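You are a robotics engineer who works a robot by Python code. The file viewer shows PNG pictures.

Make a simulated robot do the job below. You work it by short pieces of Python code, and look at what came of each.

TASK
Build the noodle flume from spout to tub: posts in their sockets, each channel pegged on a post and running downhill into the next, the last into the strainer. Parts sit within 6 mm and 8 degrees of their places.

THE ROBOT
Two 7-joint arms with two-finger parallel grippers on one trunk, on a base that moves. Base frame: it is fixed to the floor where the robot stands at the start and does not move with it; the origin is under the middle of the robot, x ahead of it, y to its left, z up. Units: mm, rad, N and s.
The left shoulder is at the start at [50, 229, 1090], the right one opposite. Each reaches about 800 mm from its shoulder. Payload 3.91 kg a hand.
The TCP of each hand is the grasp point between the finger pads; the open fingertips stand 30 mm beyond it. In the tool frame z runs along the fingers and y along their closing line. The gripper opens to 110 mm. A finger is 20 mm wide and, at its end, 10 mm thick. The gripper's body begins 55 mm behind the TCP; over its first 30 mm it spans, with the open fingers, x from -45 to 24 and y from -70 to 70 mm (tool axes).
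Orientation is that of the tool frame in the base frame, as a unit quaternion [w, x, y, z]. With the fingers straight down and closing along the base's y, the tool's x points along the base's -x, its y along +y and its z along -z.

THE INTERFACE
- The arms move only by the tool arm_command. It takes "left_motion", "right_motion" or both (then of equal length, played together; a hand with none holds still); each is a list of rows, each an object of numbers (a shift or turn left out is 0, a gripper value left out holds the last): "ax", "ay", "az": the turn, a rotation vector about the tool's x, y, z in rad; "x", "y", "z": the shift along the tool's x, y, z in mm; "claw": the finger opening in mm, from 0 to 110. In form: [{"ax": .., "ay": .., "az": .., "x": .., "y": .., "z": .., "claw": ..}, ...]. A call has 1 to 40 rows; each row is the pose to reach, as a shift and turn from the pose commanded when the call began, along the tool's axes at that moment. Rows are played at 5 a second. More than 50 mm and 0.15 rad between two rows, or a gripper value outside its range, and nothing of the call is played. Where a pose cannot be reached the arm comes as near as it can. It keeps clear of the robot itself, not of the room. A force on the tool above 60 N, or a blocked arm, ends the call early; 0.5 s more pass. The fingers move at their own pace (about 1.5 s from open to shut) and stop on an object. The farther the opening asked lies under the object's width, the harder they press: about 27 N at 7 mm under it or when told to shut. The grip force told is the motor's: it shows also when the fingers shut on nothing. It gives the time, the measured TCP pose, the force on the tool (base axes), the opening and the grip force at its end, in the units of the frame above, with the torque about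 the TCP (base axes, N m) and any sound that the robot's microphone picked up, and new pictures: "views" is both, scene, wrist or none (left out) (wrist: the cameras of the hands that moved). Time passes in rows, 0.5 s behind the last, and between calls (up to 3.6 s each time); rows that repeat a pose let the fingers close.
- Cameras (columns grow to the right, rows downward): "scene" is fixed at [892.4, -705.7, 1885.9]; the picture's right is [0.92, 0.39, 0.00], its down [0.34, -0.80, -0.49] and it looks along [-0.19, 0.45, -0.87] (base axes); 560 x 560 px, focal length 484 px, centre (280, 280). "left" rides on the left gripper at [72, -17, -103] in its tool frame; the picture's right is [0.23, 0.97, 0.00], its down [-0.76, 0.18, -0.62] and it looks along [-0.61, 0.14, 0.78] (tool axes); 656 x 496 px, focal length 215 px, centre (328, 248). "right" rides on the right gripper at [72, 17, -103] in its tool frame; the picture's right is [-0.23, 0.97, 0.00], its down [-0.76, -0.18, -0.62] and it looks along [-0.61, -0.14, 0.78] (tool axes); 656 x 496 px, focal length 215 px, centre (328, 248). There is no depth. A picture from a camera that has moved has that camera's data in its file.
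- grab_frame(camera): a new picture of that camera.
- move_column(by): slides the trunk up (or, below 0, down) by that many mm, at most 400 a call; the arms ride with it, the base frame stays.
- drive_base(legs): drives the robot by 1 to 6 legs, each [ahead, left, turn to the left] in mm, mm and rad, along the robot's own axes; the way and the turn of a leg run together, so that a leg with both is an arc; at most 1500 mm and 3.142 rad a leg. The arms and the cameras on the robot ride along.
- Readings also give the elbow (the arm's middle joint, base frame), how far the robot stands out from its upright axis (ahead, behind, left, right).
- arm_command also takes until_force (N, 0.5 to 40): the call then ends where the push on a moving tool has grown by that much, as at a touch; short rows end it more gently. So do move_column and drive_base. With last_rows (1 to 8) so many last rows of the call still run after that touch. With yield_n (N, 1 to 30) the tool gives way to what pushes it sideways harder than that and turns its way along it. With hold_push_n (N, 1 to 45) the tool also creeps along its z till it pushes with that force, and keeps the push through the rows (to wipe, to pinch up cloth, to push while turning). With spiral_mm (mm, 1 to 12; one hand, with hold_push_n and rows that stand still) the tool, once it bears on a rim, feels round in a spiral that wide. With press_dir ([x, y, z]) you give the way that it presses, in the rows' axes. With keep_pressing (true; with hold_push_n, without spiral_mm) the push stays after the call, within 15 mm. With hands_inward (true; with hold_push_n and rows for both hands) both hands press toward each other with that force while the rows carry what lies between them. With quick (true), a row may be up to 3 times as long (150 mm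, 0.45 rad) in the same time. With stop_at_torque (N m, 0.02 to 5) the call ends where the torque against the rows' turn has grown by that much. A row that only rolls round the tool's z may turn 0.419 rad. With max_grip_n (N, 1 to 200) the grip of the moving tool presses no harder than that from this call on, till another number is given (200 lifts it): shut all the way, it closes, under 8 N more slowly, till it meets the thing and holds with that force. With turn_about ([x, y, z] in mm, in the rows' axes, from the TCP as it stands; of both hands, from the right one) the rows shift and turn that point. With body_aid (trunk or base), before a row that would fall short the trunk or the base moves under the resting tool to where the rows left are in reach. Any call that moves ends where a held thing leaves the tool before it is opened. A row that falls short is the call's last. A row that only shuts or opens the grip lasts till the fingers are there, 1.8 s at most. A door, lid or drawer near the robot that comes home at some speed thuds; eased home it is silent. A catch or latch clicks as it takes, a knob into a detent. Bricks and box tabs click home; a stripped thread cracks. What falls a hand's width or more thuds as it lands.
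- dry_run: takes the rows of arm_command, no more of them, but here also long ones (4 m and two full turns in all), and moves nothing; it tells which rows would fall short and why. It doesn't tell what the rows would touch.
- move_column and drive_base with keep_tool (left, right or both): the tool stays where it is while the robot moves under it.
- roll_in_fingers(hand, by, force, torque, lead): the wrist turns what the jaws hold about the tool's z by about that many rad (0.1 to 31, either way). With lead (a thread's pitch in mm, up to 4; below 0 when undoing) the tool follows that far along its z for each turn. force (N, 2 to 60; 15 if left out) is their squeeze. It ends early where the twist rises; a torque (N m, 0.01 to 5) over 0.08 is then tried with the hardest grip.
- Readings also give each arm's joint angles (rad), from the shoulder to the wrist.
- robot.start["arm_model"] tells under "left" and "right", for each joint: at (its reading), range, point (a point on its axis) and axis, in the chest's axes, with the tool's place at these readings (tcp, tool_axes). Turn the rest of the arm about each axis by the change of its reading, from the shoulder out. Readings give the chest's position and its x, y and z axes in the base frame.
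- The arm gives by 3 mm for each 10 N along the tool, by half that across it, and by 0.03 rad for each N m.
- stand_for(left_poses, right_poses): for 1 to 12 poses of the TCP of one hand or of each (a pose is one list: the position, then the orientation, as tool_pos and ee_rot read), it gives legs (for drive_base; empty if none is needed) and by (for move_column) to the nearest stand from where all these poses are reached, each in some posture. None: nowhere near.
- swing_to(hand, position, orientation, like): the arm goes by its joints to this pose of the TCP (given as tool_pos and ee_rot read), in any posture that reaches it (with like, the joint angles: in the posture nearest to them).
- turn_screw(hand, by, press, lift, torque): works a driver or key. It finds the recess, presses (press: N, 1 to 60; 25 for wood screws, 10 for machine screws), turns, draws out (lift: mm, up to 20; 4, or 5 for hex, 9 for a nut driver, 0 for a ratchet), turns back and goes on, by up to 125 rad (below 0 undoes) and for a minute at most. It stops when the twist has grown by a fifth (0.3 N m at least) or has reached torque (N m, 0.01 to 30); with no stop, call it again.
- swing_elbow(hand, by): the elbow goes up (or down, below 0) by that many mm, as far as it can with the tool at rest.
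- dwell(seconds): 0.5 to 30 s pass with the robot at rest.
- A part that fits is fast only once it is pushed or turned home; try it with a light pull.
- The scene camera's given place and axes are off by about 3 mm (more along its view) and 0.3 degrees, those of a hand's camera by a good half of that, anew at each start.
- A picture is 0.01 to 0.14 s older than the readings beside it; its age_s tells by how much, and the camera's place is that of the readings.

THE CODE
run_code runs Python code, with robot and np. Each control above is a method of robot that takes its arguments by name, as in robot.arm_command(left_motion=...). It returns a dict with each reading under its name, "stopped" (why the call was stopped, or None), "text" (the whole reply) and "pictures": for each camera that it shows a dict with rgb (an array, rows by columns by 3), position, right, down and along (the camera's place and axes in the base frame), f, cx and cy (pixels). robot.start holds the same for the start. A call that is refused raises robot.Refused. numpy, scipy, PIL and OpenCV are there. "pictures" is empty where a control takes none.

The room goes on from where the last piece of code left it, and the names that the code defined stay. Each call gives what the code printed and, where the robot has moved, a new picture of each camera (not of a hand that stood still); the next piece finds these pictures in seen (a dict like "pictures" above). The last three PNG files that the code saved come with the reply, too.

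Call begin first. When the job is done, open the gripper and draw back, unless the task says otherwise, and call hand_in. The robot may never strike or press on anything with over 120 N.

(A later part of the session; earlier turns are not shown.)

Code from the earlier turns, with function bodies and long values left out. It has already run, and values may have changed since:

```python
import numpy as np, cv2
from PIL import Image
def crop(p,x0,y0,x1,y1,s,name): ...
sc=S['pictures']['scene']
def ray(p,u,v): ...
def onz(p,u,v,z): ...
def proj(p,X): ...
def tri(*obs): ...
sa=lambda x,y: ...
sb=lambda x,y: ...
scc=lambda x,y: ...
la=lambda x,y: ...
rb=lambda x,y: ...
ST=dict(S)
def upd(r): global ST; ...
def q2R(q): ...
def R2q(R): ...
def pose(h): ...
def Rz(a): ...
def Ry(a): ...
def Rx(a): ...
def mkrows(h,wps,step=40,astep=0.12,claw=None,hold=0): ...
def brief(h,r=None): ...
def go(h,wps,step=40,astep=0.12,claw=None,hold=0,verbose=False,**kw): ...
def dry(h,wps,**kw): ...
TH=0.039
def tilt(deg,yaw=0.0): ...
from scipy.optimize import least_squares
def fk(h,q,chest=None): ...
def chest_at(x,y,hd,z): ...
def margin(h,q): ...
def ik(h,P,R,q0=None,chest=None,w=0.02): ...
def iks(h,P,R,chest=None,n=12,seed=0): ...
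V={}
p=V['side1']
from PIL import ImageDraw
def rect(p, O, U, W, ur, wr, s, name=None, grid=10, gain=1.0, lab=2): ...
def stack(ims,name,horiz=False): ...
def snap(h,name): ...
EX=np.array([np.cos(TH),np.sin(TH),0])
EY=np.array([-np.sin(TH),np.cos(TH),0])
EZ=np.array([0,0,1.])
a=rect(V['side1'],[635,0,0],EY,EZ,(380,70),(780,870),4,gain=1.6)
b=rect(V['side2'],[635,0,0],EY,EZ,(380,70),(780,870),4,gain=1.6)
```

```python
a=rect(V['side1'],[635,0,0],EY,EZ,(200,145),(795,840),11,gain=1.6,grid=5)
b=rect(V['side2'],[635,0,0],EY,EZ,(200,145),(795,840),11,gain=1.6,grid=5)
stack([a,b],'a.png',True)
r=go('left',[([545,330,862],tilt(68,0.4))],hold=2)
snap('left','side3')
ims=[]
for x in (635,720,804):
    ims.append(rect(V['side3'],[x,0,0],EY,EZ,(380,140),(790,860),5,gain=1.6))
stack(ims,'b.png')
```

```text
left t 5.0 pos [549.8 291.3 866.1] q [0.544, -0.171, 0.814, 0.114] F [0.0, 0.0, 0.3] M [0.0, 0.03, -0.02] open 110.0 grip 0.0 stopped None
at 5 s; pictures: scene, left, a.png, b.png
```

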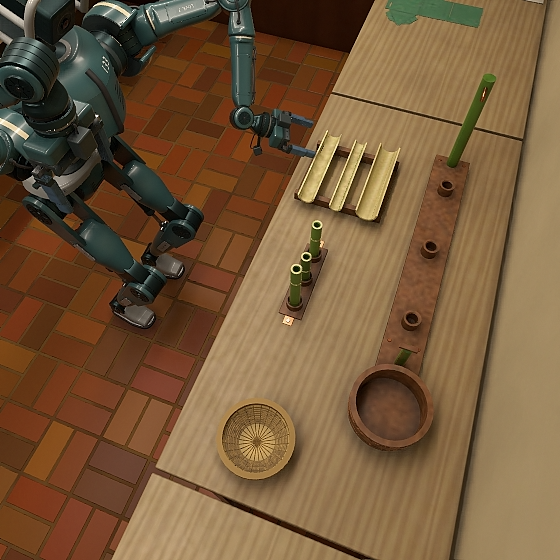

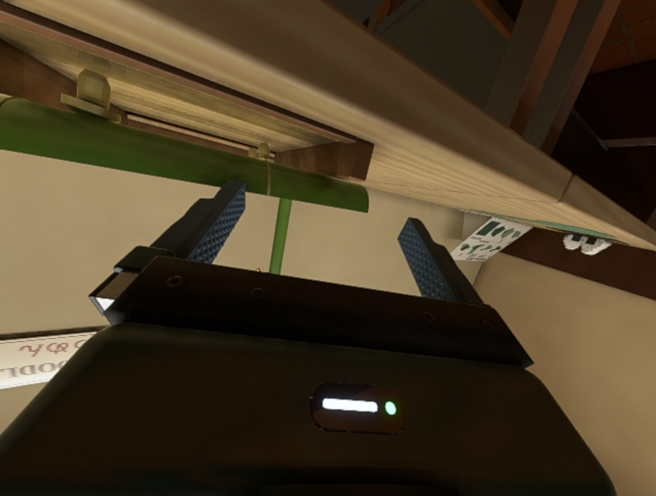

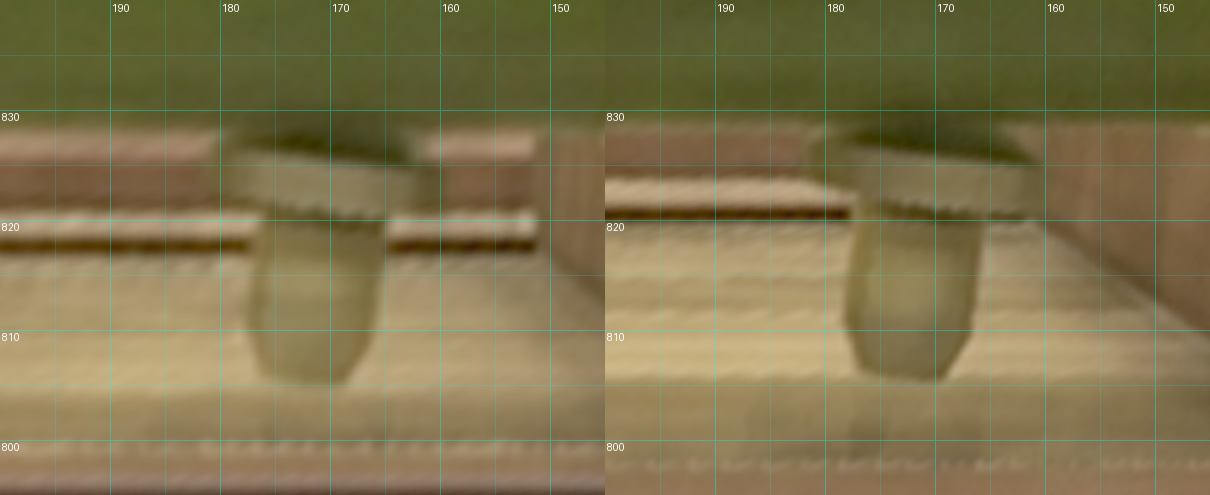

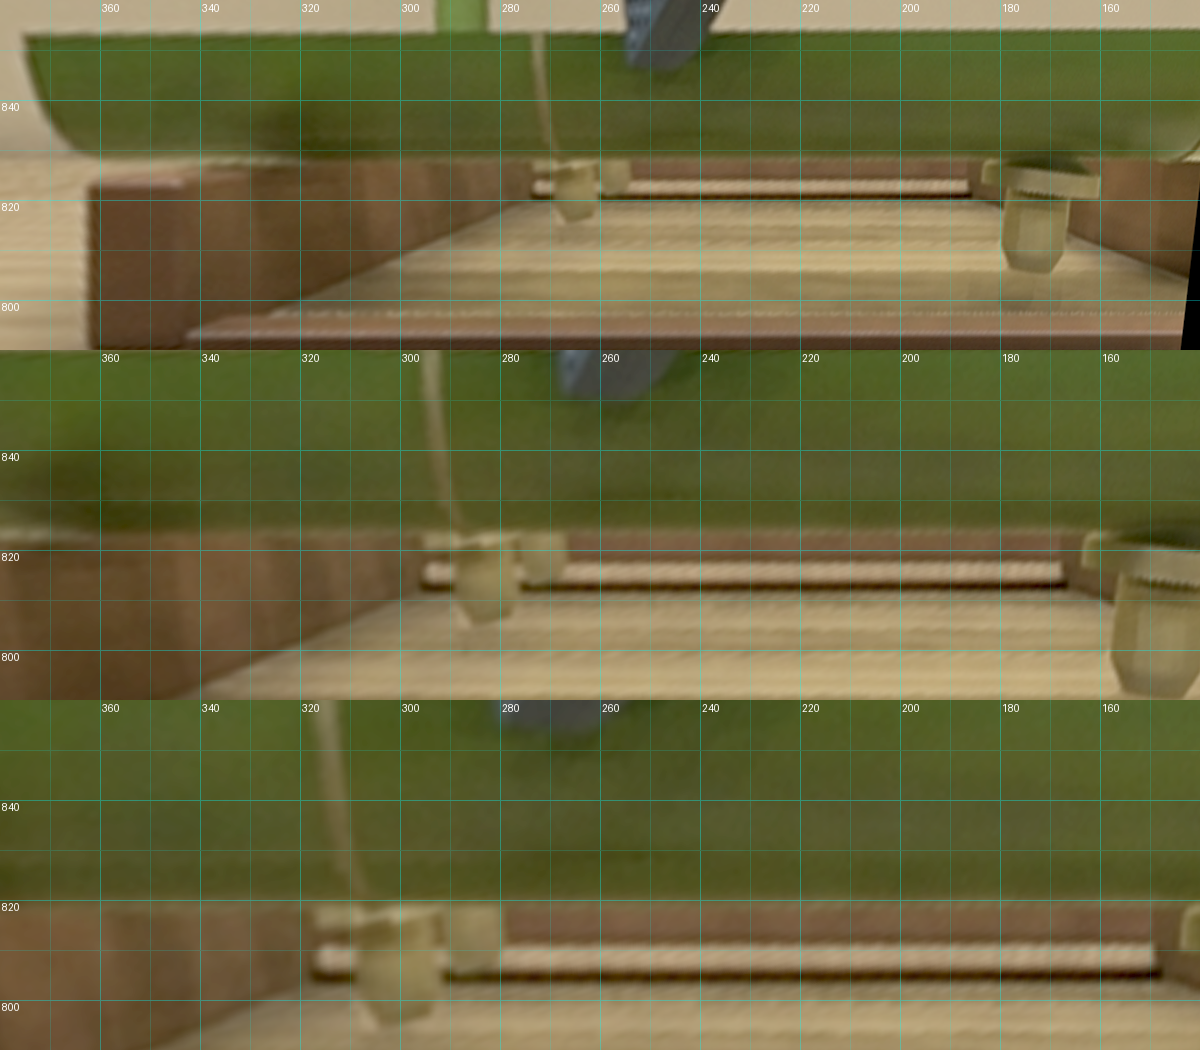

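```python
r=go('left',[([510,240,900],tilt(65,0.4)),([470,200,1050],tilt(35,0.2)),([450,200,1180],tilt(0,0))],hold=2)
print(ST['left_joint angles'])
def ony(p,u,v,y):
    o,d=ray(p,u,v); return o+d*(y-o[1])/d[1]
print('chest front',ony(sc,125,110,0),ony(sc,125,110,50),ony(sc,122,133,0))
print('pelvis',ony(sc,103,175,0),ony(sc,103,175,-40))
print('thigh L',ony(sc,150,165,130),ony(sc,172,195,130),'knee',ony(sc,203,216,150),ony(sc,166,280,-100))
r=upd(robot.move_column(by=100)); print(r['text'])
```

```text
left t 8.1 pos [ 448.   197.2 1178. ] q [0.0, 0.004, 1.0, 0.001] F [-0.1, -0.7, -0.3] M [0.06, 0.01, -0.02] open 110.0 grip 0.0 stopped None
[2.354, 0.616, -1.838, 1.429, -0.974, 1.864, -2.334]
chest front [ 196.1    0.  1078.1] [ 146.8   50.  1020.9] [159.2   0.  991.8]
pelvis [ 20.6   0.  773.4] [ 70.1 -40.  836.4]
thigh L [ 91.7 130.  716.3] [144.1 130.  591.7] knee [237.4 150.  496.9] [ 210.6 -100.   423.9]
time: 9.9
left_tool_pos: [447.2, 197.1, 1276.9]
left_ee_rot: [0.001, 0.002, 1.0, 0.002]
left_ft_force: [0.4, 0.6, -0.5]
left_moment: [-0.03, 0.0, 0.01]
left_opening: 110.0
left_gripper_force: 0.0
left_joint angles: [2.365, 0.616, -1.857, 1.438, -0.965, 1.85, -2.334]
left_elbow: [239.3, 392.7, 1376.2]
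right_tool_pos: [386.6, -333.6, 1388.8]
right_ee_rot: [0.0, 0.0, 1.0, 0.0]
right_ft_force: [0.2, 0.3, 0.8]
right_moment: [0.01, -0.02, 0.03]
right_opening: 109.9
right_gripper_force: 0.0
right_joint angles: [-0.248, 2.527, 0.66, 1.203, -0.712, 2.009, -2.848]
right_elbow: [127.7, -399.9, 1436.7]
trunk travel left (down, up): [-410.0, 93.0]
robot x, y, heading: [2.5, -1.6, -0.001]
stands out: [495.0, 295.0, 463.0, 469.0]
chest position: [0.1, 0.3, 1190.3]
chest axes: [[1.0, 0.0, -0.0002], [0.0, 1.0, 0.0], [0.0002, 0.0, 1.0]]
at 10 s; pictures: scene, right, left
```

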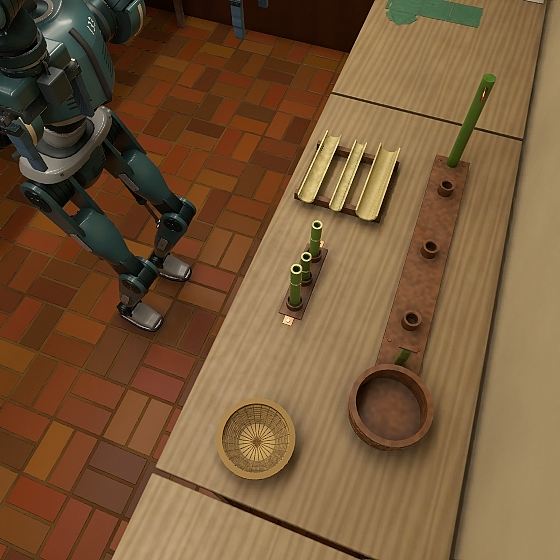

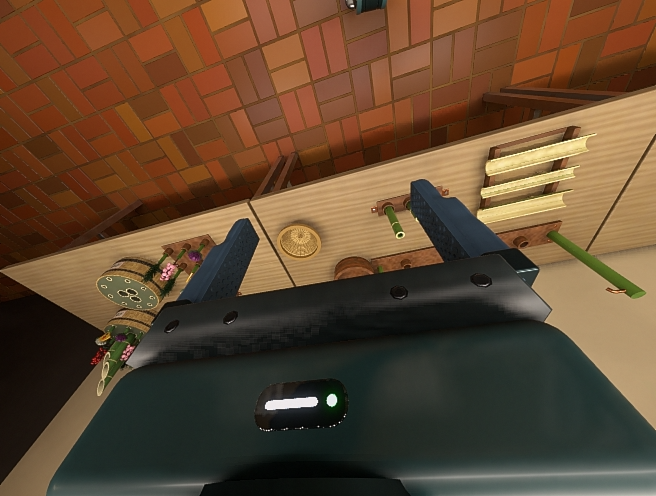

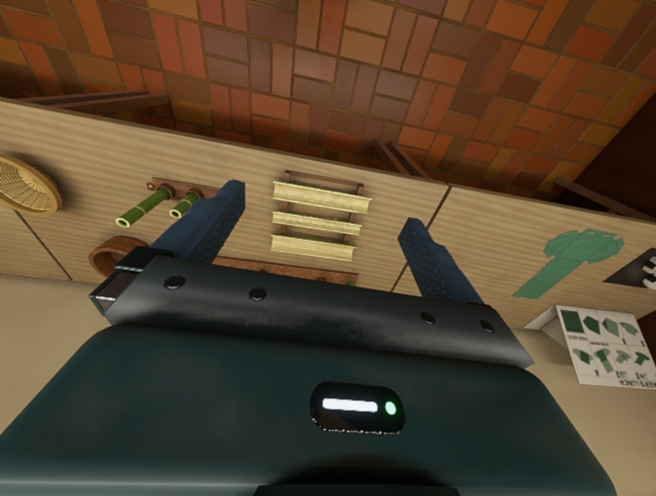

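```python
print('leg feet',onz(seen['left'],378,143,0),onz(seen['right'],487,97,0),onz(seen['right'],295,155,0))
r=upd(robot.drive_base(legs=[[0,-40,0.039],[365,0,0]])); print(r['text'])
```

```text
leg feet [610.4 547.    0. ] [609.9 540.7  -0. ] [ 660.4 -625.3    0. ]
time: 13.0
left_tool_pos: [803.4, 188.1, 1277.4]
left_ee_rot: [0.001, -0.017, 1.0, 0.002]
left_ft_force: [-0.3, -0.2, 0.1]
left_moment: [0.02, 0.0, 0.01]
left_opening: 110.0
left_gripper_force: 0.0
left_joint angles: [2.365, 0.616, -1.857, 1.436, -0.965, 1.852, -2.335]
left_elbow: [588.7, 376.1, 1374.2]
right_tool_pos: [762.6, -346.0, 1390.7]
right_ee_rot: [0.001, -0.018, 1.0, 0.001]
right_ft_force: [-0.5, -0.5, -0.4]
right_moment: [-0.02, 0.0, -0.02]
right_opening: 109.9
right_gripper_force: 0.0
right_joint angles: [-0.248, 2.529, 0.661, 1.201, -0.712, 2.011, -2.85]
right_elbow: [507.6, -418.0, 1437.3]
trunk travel left (down, up): [-410.0, 93.0]
robot x, y, heading: [365.1, -27.7, 0.038]
stands out: [494.0, 295.0, 463.0, 469.0]
chest position: [365.2, -26.1, 1189.4]
chest axes: [[0.9993, 0.0369, 0.0008], [-0.0369, 0.9993, 0.0001], [-0.0008, -0.0001, 1.0]]
at 13 s; pictures: scene, right, left
```

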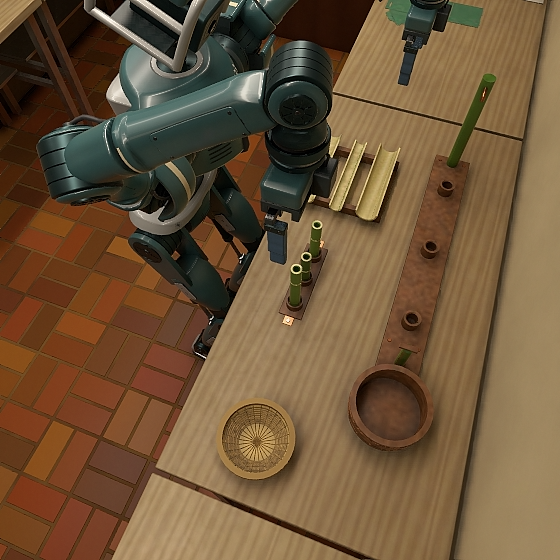

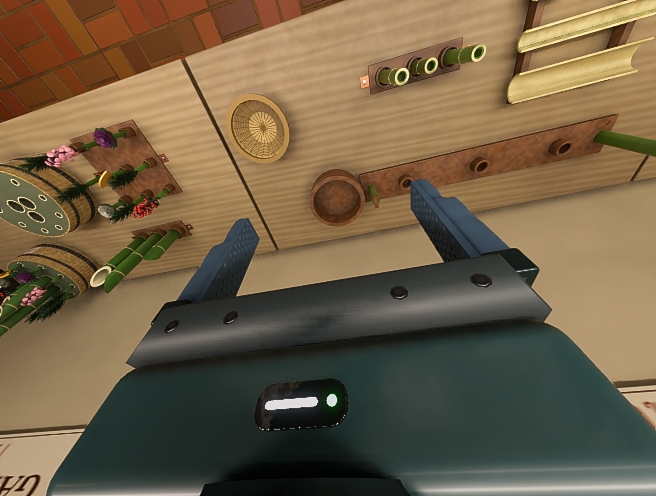

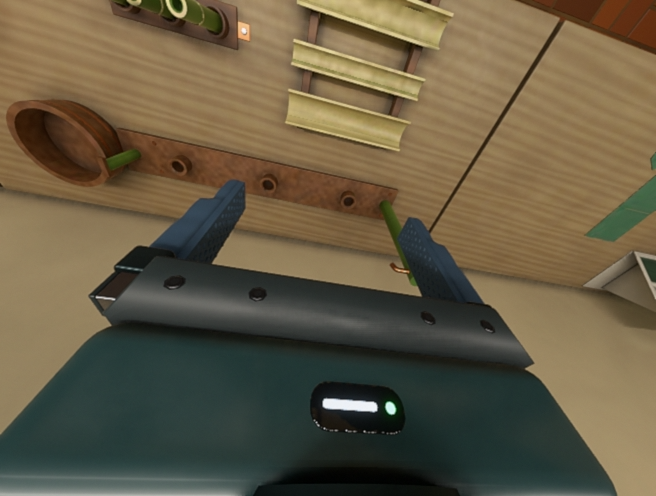

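```python
RT=Rz(TH)
def T(u,v,z): return RT@np.array([u,v,z],float)
def iT(P): return RT.T@np.array(P,float)
def tt(deg=0,yaw=0.0): return tilt(deg,TH+yaw)
def top(p,z,ur,vr,s,name=None,grid=10,gain=1.0,lab=2):
    # picture: v grows to the left, u grows upward
    return rect(p,[0,0,z],EY,EX,(vr[1],vr[0]),ur,s,name,grid,gain,lab)
w=[(T(880,190,1150),tt()),(T(900,190,1060),tt())]
dry('left',w+[(T(950,200,930),tt()),(T(950,45,930),tt()),(T(940,-120,1000),tt())])
r=go('left',w,hold=2); snap('left','L1')
r=go('left',[(T(950,200,930),tt())],hold=2); snap('left','L2')
print(ST['left_joint angles'],ST['left_elbow'])
Image.fromarray(V['L1']['rgb']).save('a.png')
```

```text
every row is in reach
left t 14.8 pos [ 893.6  224.2 1060.5] q [0.001, -0.017, 1.0, 0.002] F [-0.1, -0.4, -0.2] M [0.0, -0.01, -0.02] open 110.0 grip 0.0 stopped None
left t 16.2 pos [940.8 237.1 932.1] q [-0.002, -0.021, 1.0, 0.0] F [-0.6, 0.3, 0.8] M [-0.02, -0.01, -0.01] open 110.0 grip 0.0 stopped None
[1.67, 0.517, -2.03, 1.098, -1.293, 1.255, -2.621] [677.7, 353.6, 1208.0]
at 16 s; pictures: scene, left, a.png
```

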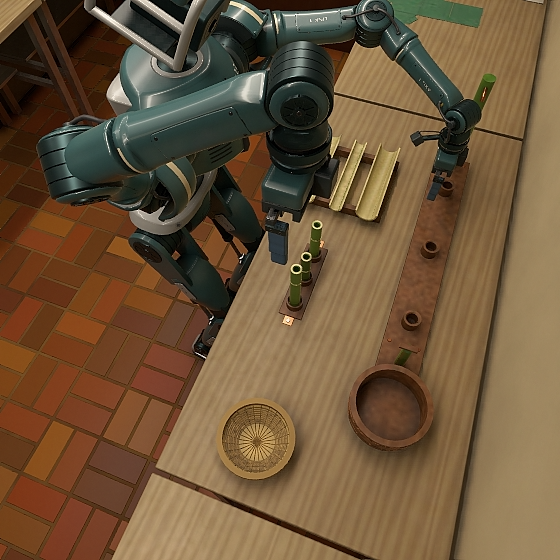

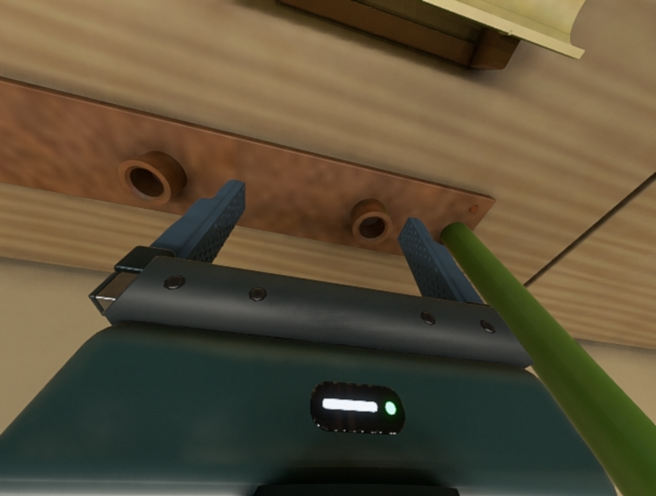

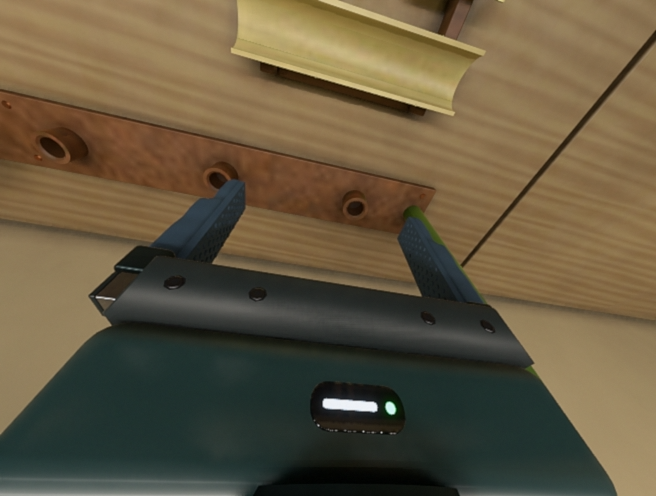

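```python
r=go('left',[(T(985,225,900),tt())],hold=3); snap('left','L3')
r=go('left',[(T(985,45,900),tt())],hold=3); snap('left','L4')
r=go('left',[(T(960,-60,960),tt()),(T(960,-130,1000),tt())],hold=3); snap('left','L5')
print(ST['left_joint angles'],ST['left_elbow'])
ims=[top(V[k],835,(955,1025),(230,300),5.5) for k in ('L1','L2','L3')]
ims2=[top(V[k],835,(955,1025),(10,80),5.5) for k in ('L2','L4','L5')]
stack(ims,'a.png',True);stack(ims2,'b.png',True)
stack([Image.open('a.png'),Image.open('b.png')],'a.png')
Image.fromarray(V['L4']['rgb']).save('b.png')
```

```text
left t 17.2 pos [975.6 262.9 899.7] q [0.001, -0.02, 1.0, -0.002] F [0.1, 0.2, 0.1] M [0.0, 0.0, 0.02] open 110.0 grip 0.0 stopped None
left t 19.0 pos [981.3  81.9 898.7] q [-0.001, -0.02, 1.0, 0.002] F [0.1, -0.3, -0.7] M [0.02, 0.0, -0.01] open 110.0 grip 0.0 stopped None
left t 20.7 pos [960.3 -52.8 977.5] q [0.002, -0.02, 1.0, -0.002] F [0.7, -0.1, -0.5] M [-0.03, -0.03, 0.02] open 110.0 grip 0.1 stopped None
[1.552, -0.4, -1.887, 0.15, -1.264, 1.504, -2.595] [690.6, 79.5, 1183.0]
at 21 s; pictures: scene, left, a.png, b.png
```

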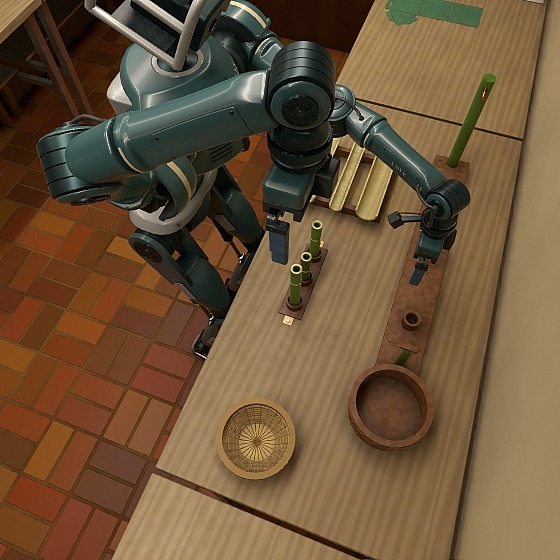

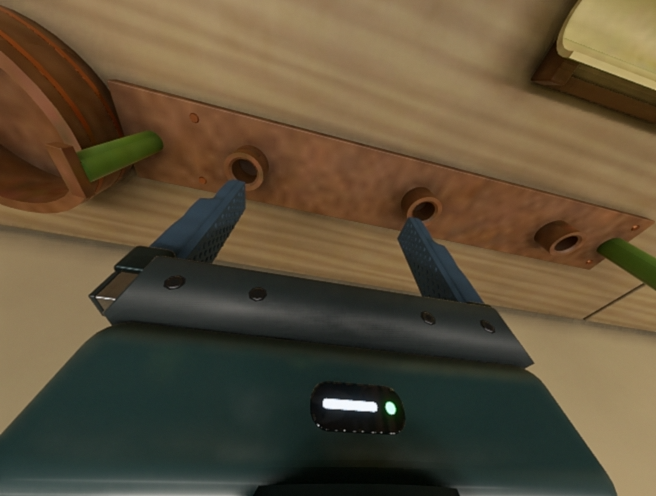

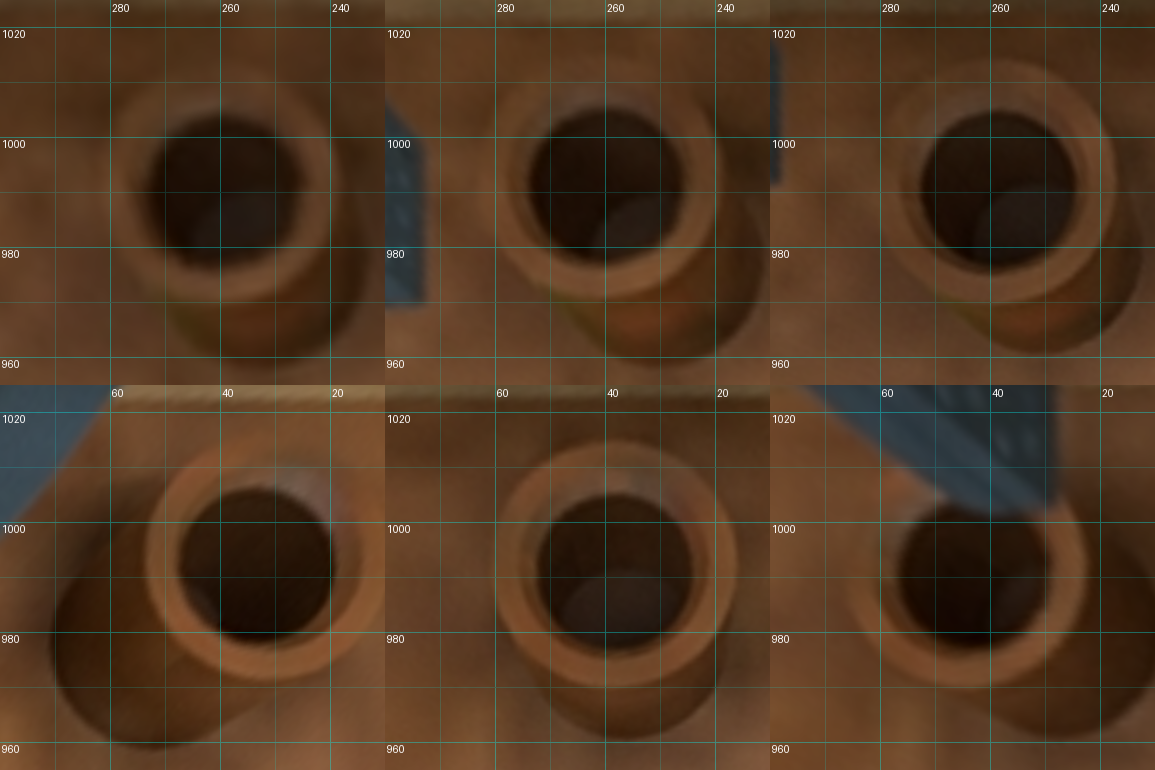

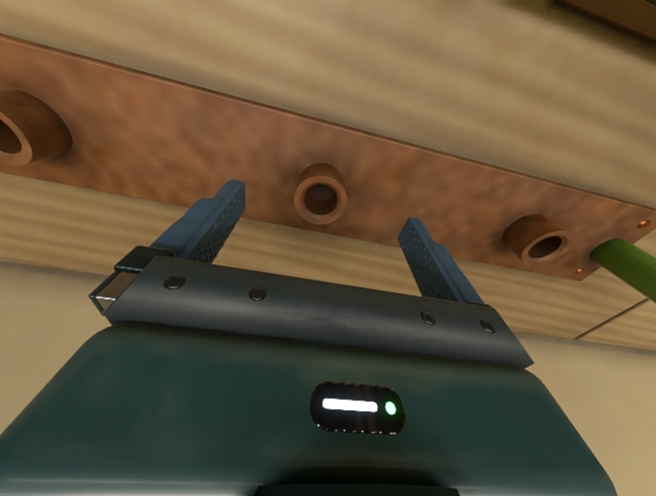

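```python
r=go('left',[(T(880,60,1080),tt()),(T(760,200,1150),tt())],hold=2); snap('left','L6')
from scipy.ndimage import map_coordinates, gaussian_filter1d
def gray(p,wts=(0.4,0.4,0.2)):
    return p['rgb'].astype(float)@np.array(wts)
def samp(p,X,g=None):
    uv=proj(p,X)-0.5
    if g is None: g=gray(p)
    return map_coordinates(g,[uv[...,1],uv[...,0]],order=1,mode='nearest')
def edges(p,c,r,sign,w=4,n=48,arc=None,g=None):
    # c in table frame; returns pixel coords of edge points near the circle
    an=np.linspace(0,2*np.pi,n,endpoint=False) if arc is None else np.radians(np.linspace(arc[0],arc[1],n))
    rr=np.arange(r-w,r+w+1e-6,0.1)
    D=np.cos(an)[:,None]*EX+np.sin(an)[:,None]*EY
    X=T(*c)+D[:,None,:]*rr[None,:,None]
    I=samp(p,X,g); G=sign*gaussian_filter1d(I,6,axis=1,order=1,mode='nearest')
    k=G.argmax(1); ok=(k>1)&(k<len(rr)-2)&(G.max(1)>0.25*np.median(G.max(1)))
    return proj(p,X[np.arange(n),k])[ok]
def onz_many(p,uv,z):
    d=np.array(p['along'])+np.outer((uv[:,0]-p['cx'])/p['f'],p['right'])+np.outer((uv[:,1]-p['cy'])/p['f'],p['down'])
    o=np.array(p['position']); return o+d*((z-o[2])/d[:,2])[:,None]
def fitcirc(keys,c,r,sign,w=4,fixz=False,it=3,pr=True,arc=None,wts=(0.4,0.4,0.2)):
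    x=np.r_[c,r].astype(float)
    for _ in range(it):
        E={k:edges(V[k],x[:3],x[3],sign,w,arc=arc,g=gray(V[k],wts)) for k in keys}
        def f(y,ks=keys):
            z=c[2] if fixz else y[2]
            return np.concatenate([np.linalg.norm((onz_many(V[k],E[k],z)-T(y[0],y[1],z))[:,:2],axis=1)-y[3] for k in ks]+[[1e-3*(y[2]-c[2])]])
        s=least_squares(f,x,loss='cauchy',f_scale=0.4); x=s.x; w=max(2,w*0.6)
    if pr:
        print('fit',np.round(x,1).tolist(),'mad %.2f'%np.median(abs(s.fun)))
        if len(keys)>1:
            for k in keys:
                s2=least_squares(lambda y:np.linalg.norm((onz_many(V[k],E[k],x[2])-T(y[0],y[1],x[2]))[:,:2],axis=1)-y[2],x[[0,1,3]],loss='cauchy',f_scale=0.4)
                print('   ',k,np.round(s2.x-x[[0,1,3]],1))
    return x
s1=fitcirc(['L1','L2','L3','L4','L5'],(988,258,842),13.5,1)
s2=fitcirc(['L2','L4'],(988,38,842),13.5,1)
s3=fitcirc(['L1','L5'],(988,-182,842),13.5,1)
```

```text
left t 23.7 pos [ 750.8  231.  1148.9] q [0.003, -0.02, 1.0, -0.001] F [0.0, -0.1, -0.4] M [0.02, 0.04, -0.01] open 110.0 grip 0.1 stopped None
fit [987.8, 257.3, 840.8, 13.7] mad 0.37
    L1 [-0.5  0.4  0.2]
    L2 [0.1 0.2 0.2]
    L3 [-0.  -0.7  0.2]
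    L4 [ 0.1  0.  -0.3]
    L5 [ 0.1  0.6 -0.4]
fit [988.5, 37.8, 841.0, 13.7] mad 0.18
    L2 [0.3 0.  0. ]
    L4 [-0.4 -0.   0.1]
fit [987.6, -178.6, 844.4, 13.5] mad 0.19
    L1 [ 0.2 -0.1 -0.1]
    L5 [-0.3  0.1  0.1]
at 24 s; pictures: scene, left
```

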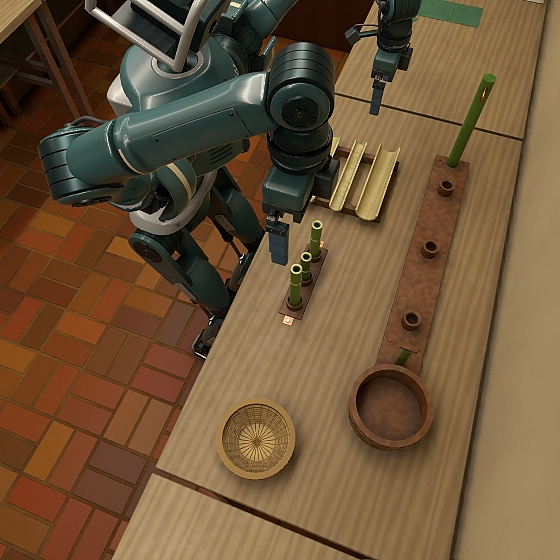

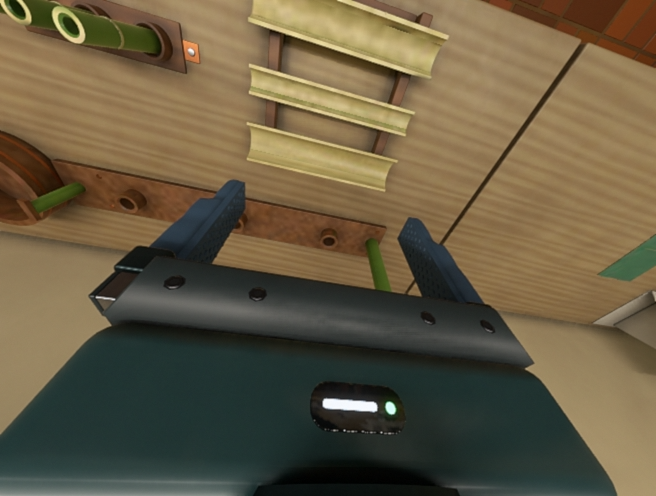

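```python
ws=[(T(720,-520,1100),tt()),(T(730,-560,960),tt()),(T(900,-450,1030),tt()),(T(970,-400,1000),tt()),(T(975,-200,990),tt()),(T(850,-200,1080),tt()),(T(700,-150,1060),tt())]
dry('right',ws,step=50)
```

```text
every row is in reach
at 24 s; pictures: scene
```

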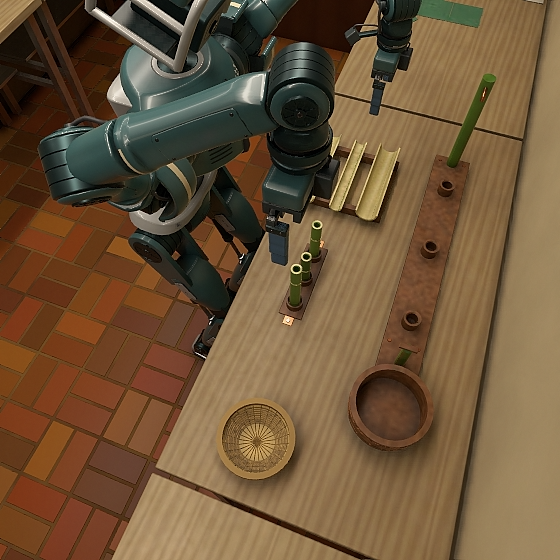

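```python
for i,w in enumerate(ws):
    r=go('right',[w],hold=3); snap('right','R%d'%(i+1)); print(ST['right_joint angles'])
    if r['stopped']: break
I=lambda k:Image.fromarray(V[k]['rgb'])
stack([I('R1'),I('R2')],'a.png',True)
stack([I('R3'),I('R4')],'b.png',True)
stack([I('R5'),I('R6')],'c.png',True)
```

```text
right t 26.4 pos [ 738.5 -492.6 1100.9] q [0.001, -0.018, 1.0, 0.001] F [-0.2, 0.0, -0.5] M [-0.04, -0.01, 0.01] open 109.9 grip 0.1 stopped None
[0.01, 1.663, 0.237, 1.81, -1.419, 1.787, -2.876]
right t 27.9 pos [ 751.8 -532.2  959.4] q [0.0, -0.021, 1.0, -0.002] F [-0.5, -0.4, -0.2] M [-0.01, -0.01, 0.0] open 109.9 grip 0.1 stopped None
[-0.068, 1.497, -0.007, 1.705, -1.658, 1.51, -3.014]
right t 30.2 pos [ 914.  -413.  1030.7] q [-0.001, -0.023, 1.0, -0.002] F [-0.6, -0.2, 1.0] M [0.03, 0.01, 0.0] open 109.9 grip 0.0 stopped None
[1.269, 0.89, -0.946, 1.251, -1.888, 1.871, -2.896]
right t 31.5 pos [ 987.6 -362.2  998.2] q [-0.003, -0.018, 1.0, 0.001] F [0.0, -0.2, -0.7] M [0.04, -0.02, 0.01] open 109.9 grip 0.0 stopped None
[1.368, 0.593, -1.07, 0.826, -1.957, 1.735, -2.983]
right t 33.3 pos [ 982.1 -162.4  991.2] q [0.002, -0.017, 1.0, 0.002] F [0.1, 0.2, 0.5] M [-0.02, 0.01, 0.02] open 109.9 grip 0.1 stopped None
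[1.365, 0.288, -1.136, 0.916, -1.96, 1.731, -2.588]
right t 35.1 pos [ 856.5 -166.  1080.2] q [-0.001, -0.022, 1.0, -0.002] F [-0.7, 0.7, -0.5] M [0.01, 0.01, -0.02] open 109.9 grip 0.0 stopped None
[1.604, 0.618, -1.375, 1.616, -1.536, 1.787, -2.145]
right t 36.7 pos [ 707.4 -122.5 1056.4] q [0.001, -0.018, 1.0, 0.001] F [0.2, 0.0, 0.3] M [-0.01, -0.04, 0.0] open 109.9 grip 0.1 stopped None
[1.567, 0.66, -1.356, 2.18, -1.452, 1.744, -1.609]
at 37 s; pictures: scene, right, a.png, b.png, c.png
```

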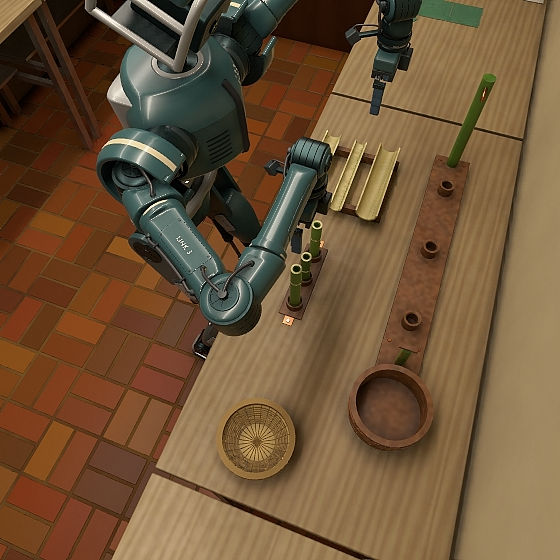

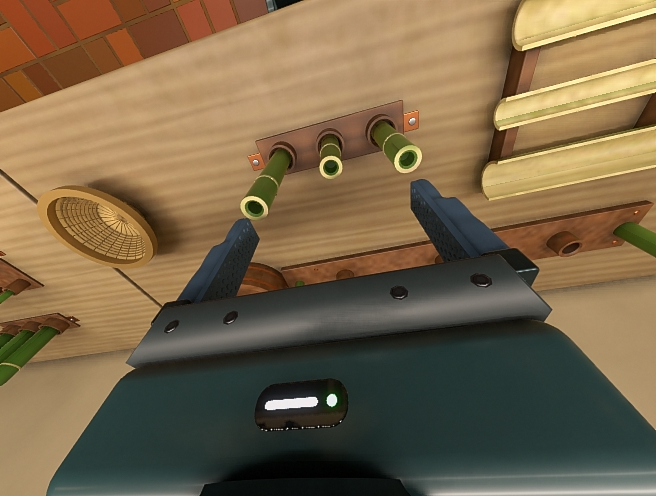

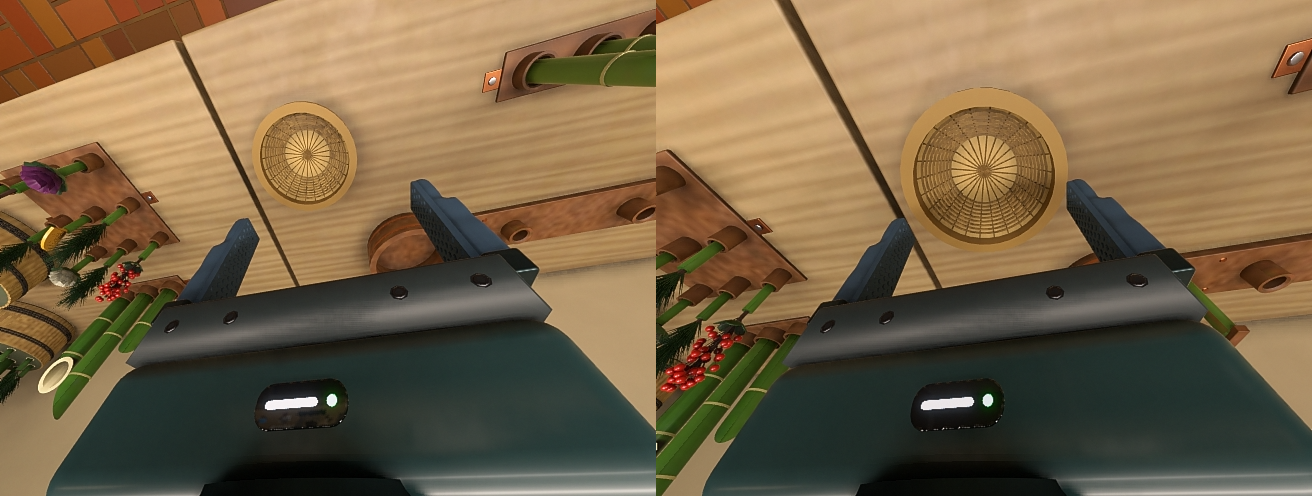

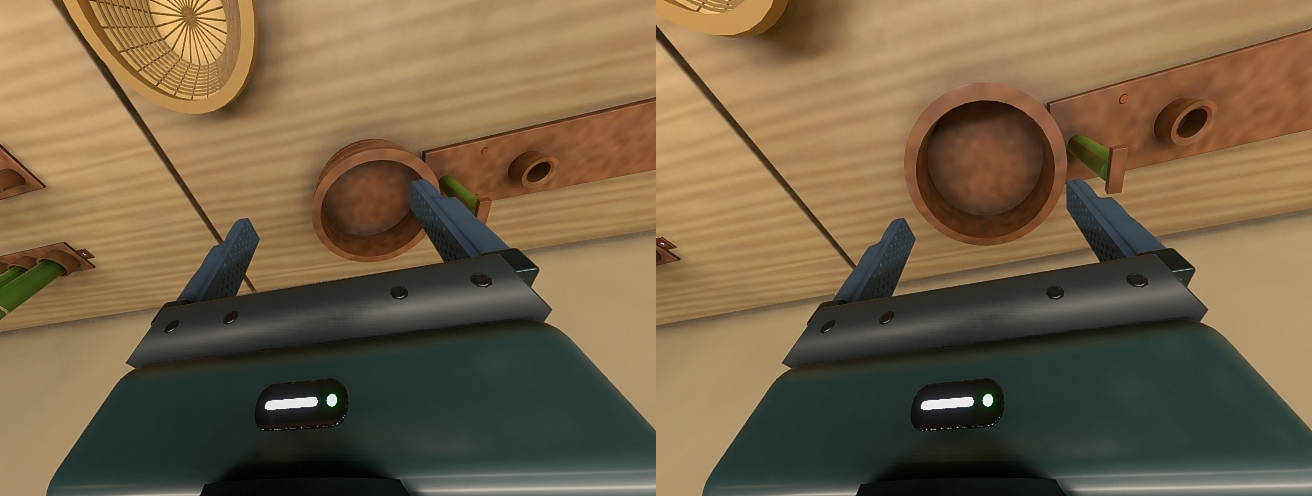

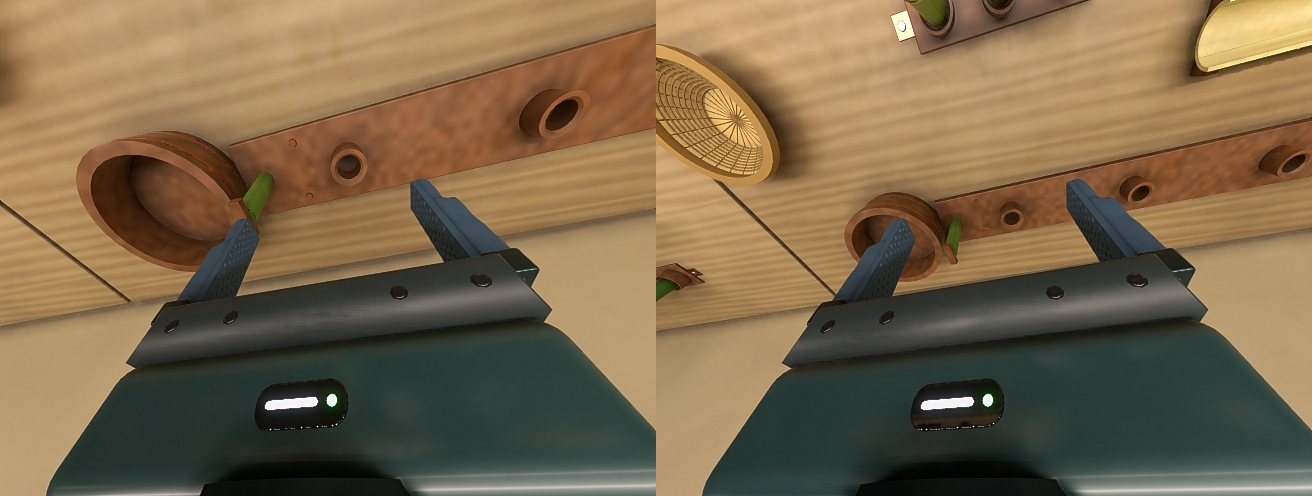

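```python
V['sc0']=sc
print('s3'); s3=fitcirc(['R3','R4','R5','R6'],(988,-182,841),13.5,1)
print('s2'); fitcirc(['R5','R6'],(988,38,841),13.5,1,fixz=True)
for nm,(u,v),(su,sv) in (('A',(408,158),(317,224.6)),('B',(331,166),(306.2,256.6)),('C',(254,207),(296.2,268.8))):
    X,e=tri((V['R7'],u+.5,v+.5),(sc,su,sv)); print(nm,iT(X),e)
a=[top(V[k],880,(880,1100),(-520,-270),2.4) for k in ('R3','R4')]
b=[top(V[k],880,(880,1100),(-520,-270),2.4) for k in ('R5','sc0')]
stack(a,'a.png',True);stack(b,'b.png',True);stack([Image.open('a.png'),Image.open('b.png')],'a.png')
a=[top(V[k],845,(640,850),(-690,-450),2.5) for k in ('R1','R2')]
b=[top(V[k],845,(640,850),(-690,-450),2.5) for k in ('R7','sc0')]
stack(a,'b.png',True);stack(b,'c.png',True);stack([Image.open('b.png'),Image.open('c.png')],'b.png')
crop(V['R7'],220,80,440,240,5,'c.png')
```

```text
s3
fit [987.5, -177.6, 841.2, 13.6] mad 0.46
    R3 [-0.1 -0.3 -0. ]
    R4 [0.8 1.1 0.2]
    R5 [-0.7 -0.   0.2]
    R6 [1.2 0.1 0.2]
s2
fit [988.0, 41.9, 841.0, 13.7] mad 0.52
    R5 [-1.6  0.1  0.1]
    R6 [ 0.4 -0.  -0. ]
A [708.5 -71.2 943.8] [array([0.5, 0.3]), array([-0.2,  0.1])]
B [ 708.6 -147.2  913.9] [array([0.5, 0.4]), array([-0.3,  0.1])]
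C [ 708.6 -223.1  977.4] [array([0.4, 0.4]), array([-0.2,  0.1])]
at 37 s; pictures: a.png, b.png, c.png
```

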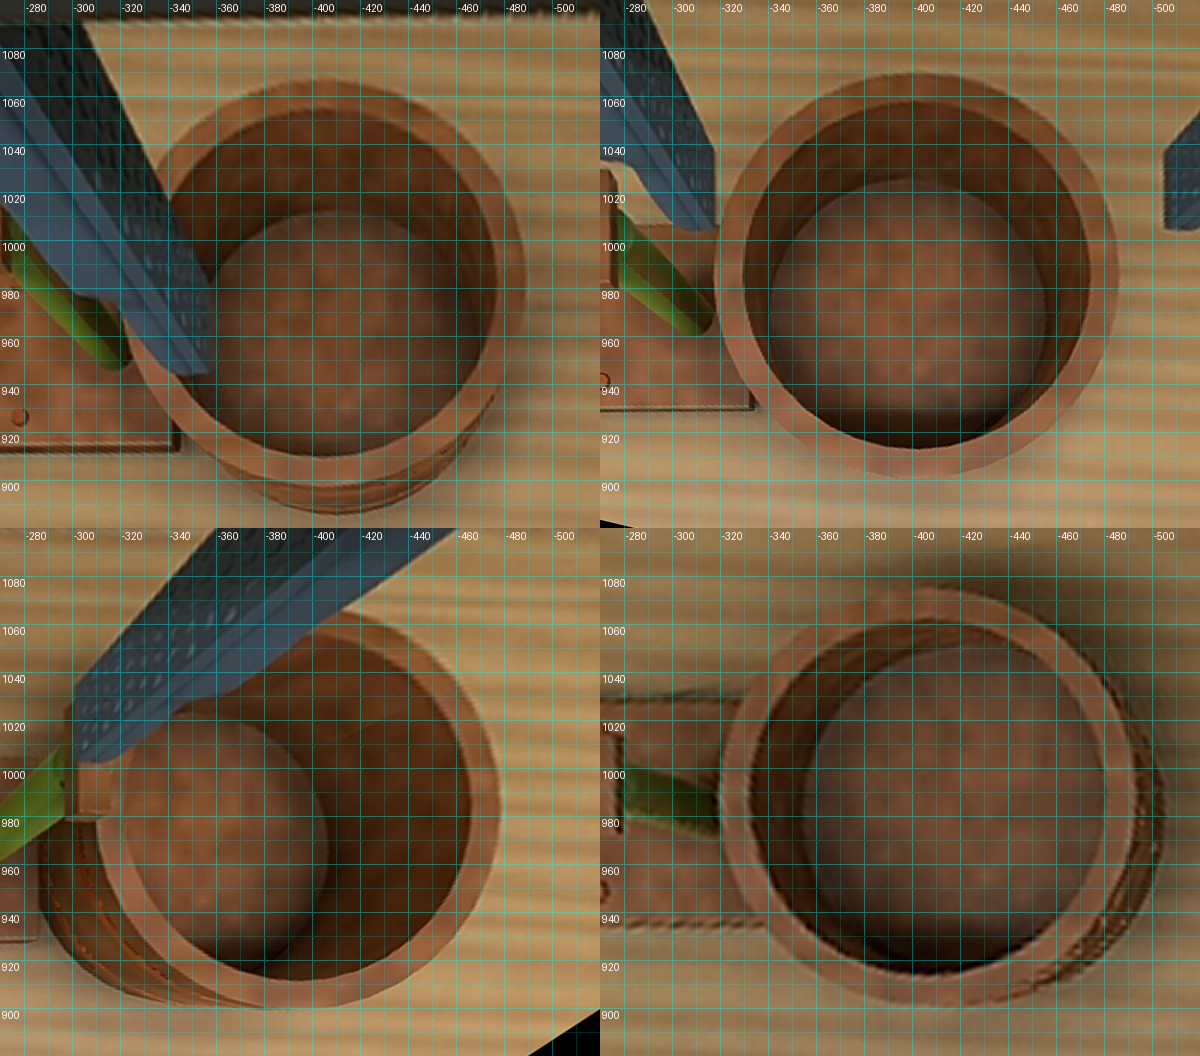

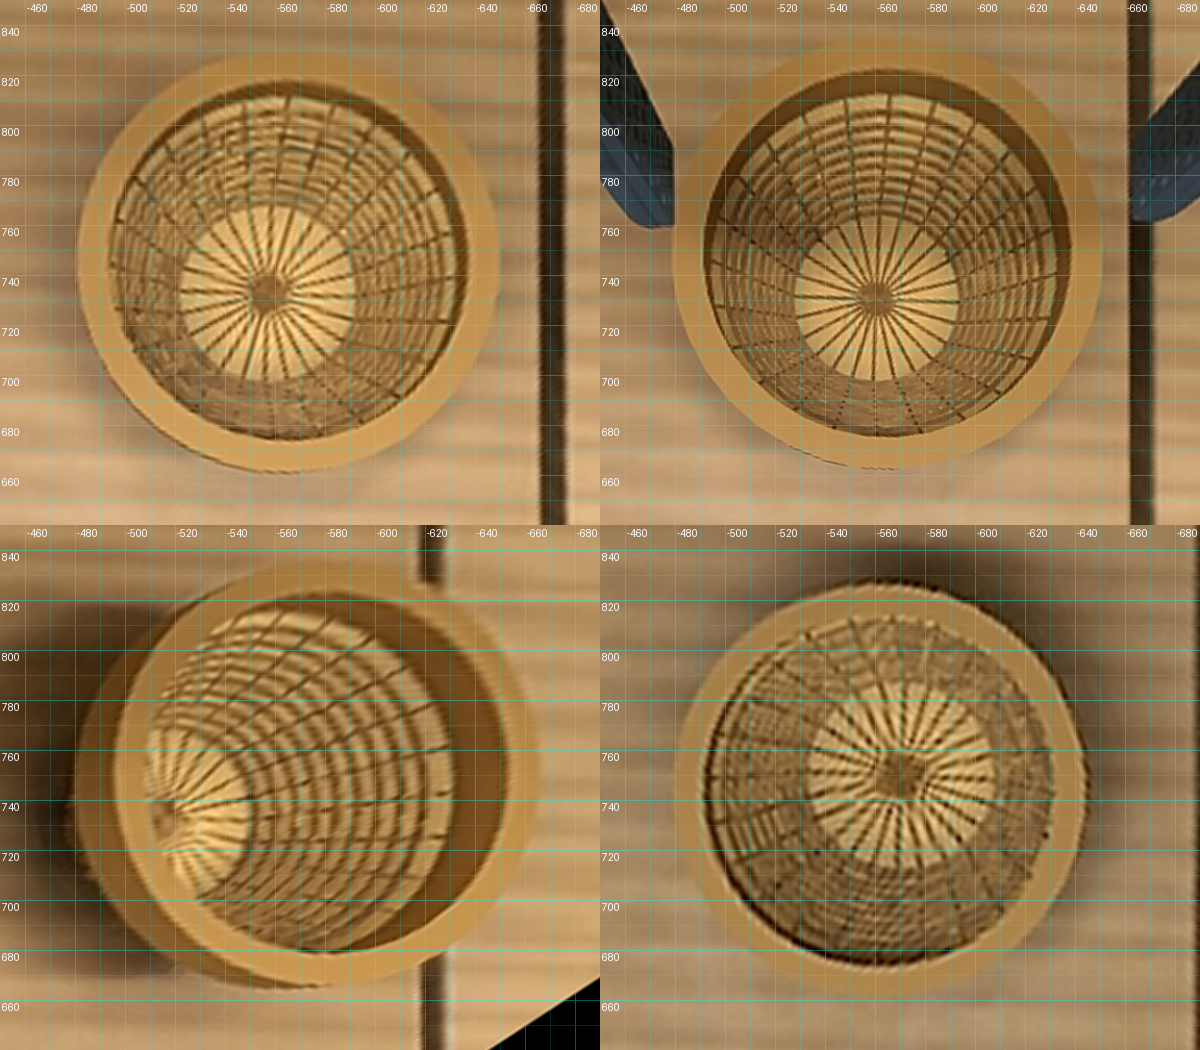

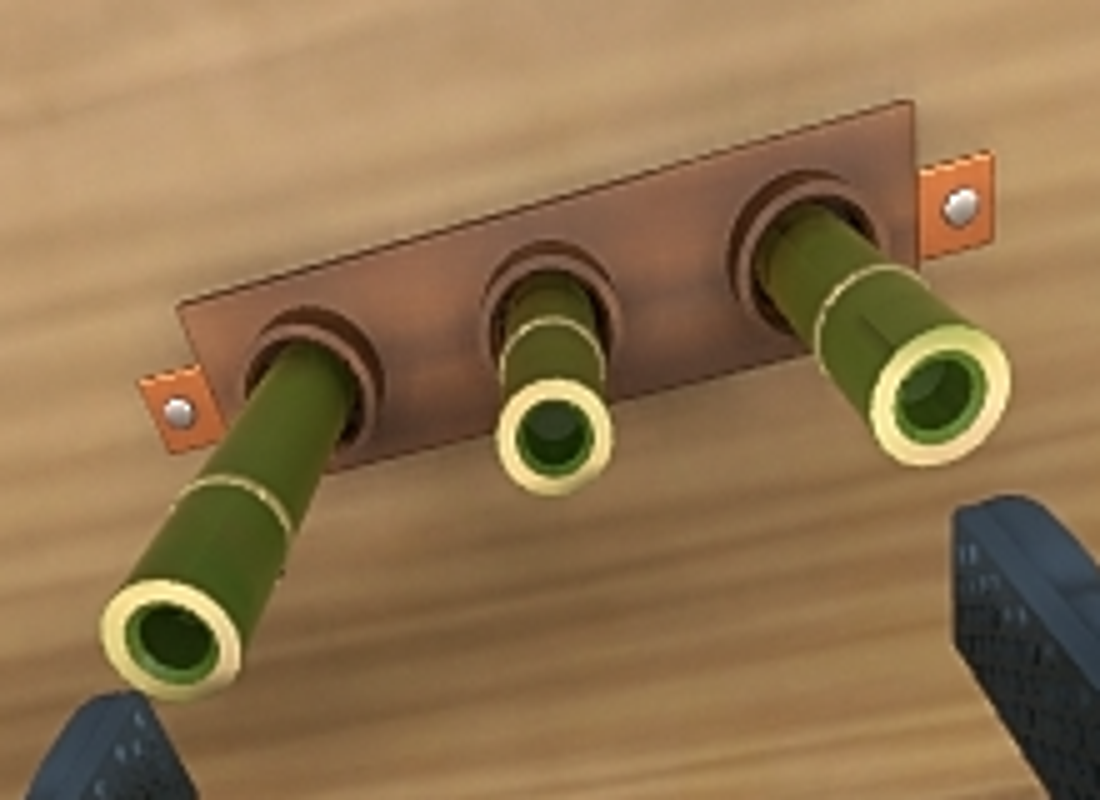

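```python
print('tub in'); fitcirc(['R3','R4','R5'],(986,-400,873),73,1,w=6)
print('str in'); fitcirc(['R1','R2','R7'],(746,-558,853),71,1,w=6)
PC={'A':(708.5,-72,944),'B':(708.6,-147,914),'C':(708.6,-223,976)}
cw=[(T(700,-150,1060),tt(0,0.8)),(T(700,-150,1060),tt(0,1.57)),(T(720,-150,1060),tt(0,2.4)),(T(700,-150,1060),tt(0,0)),(T(700,-150,1060),tt(0,-0.9))]
dry('right',cw,step=50,astep=0.4)
```

```text
tub in
fit [988.2, -403.0, 870.6, 75.5] mad 0.43
    R3 [-0.2 -0.3 -0.2]
    R4 [ 0.9  0.5 -0.1]
    R5 [-0.6 -0.2  0. ]
str in
fit [746.2, -564.2, 850.7, 71.5] mad 0.41
    R1 [-1.5 -0.1 -0.4]
    R2 [0.2 0.  0.1]
    R7 [-0.1  0.5 -0.4]
right hand would fall short: row 5, 6, 7, 8, 9, 10, 11 (row 5: joint 6, 7 at its end (1 is at the shoulder); short by 2.0 mm and 0.14 rad; another posture of the arm reaches the last pose; with body_aid the robot looks for a place from which the rows are in reach)
at 37 s; pictures: scene
```

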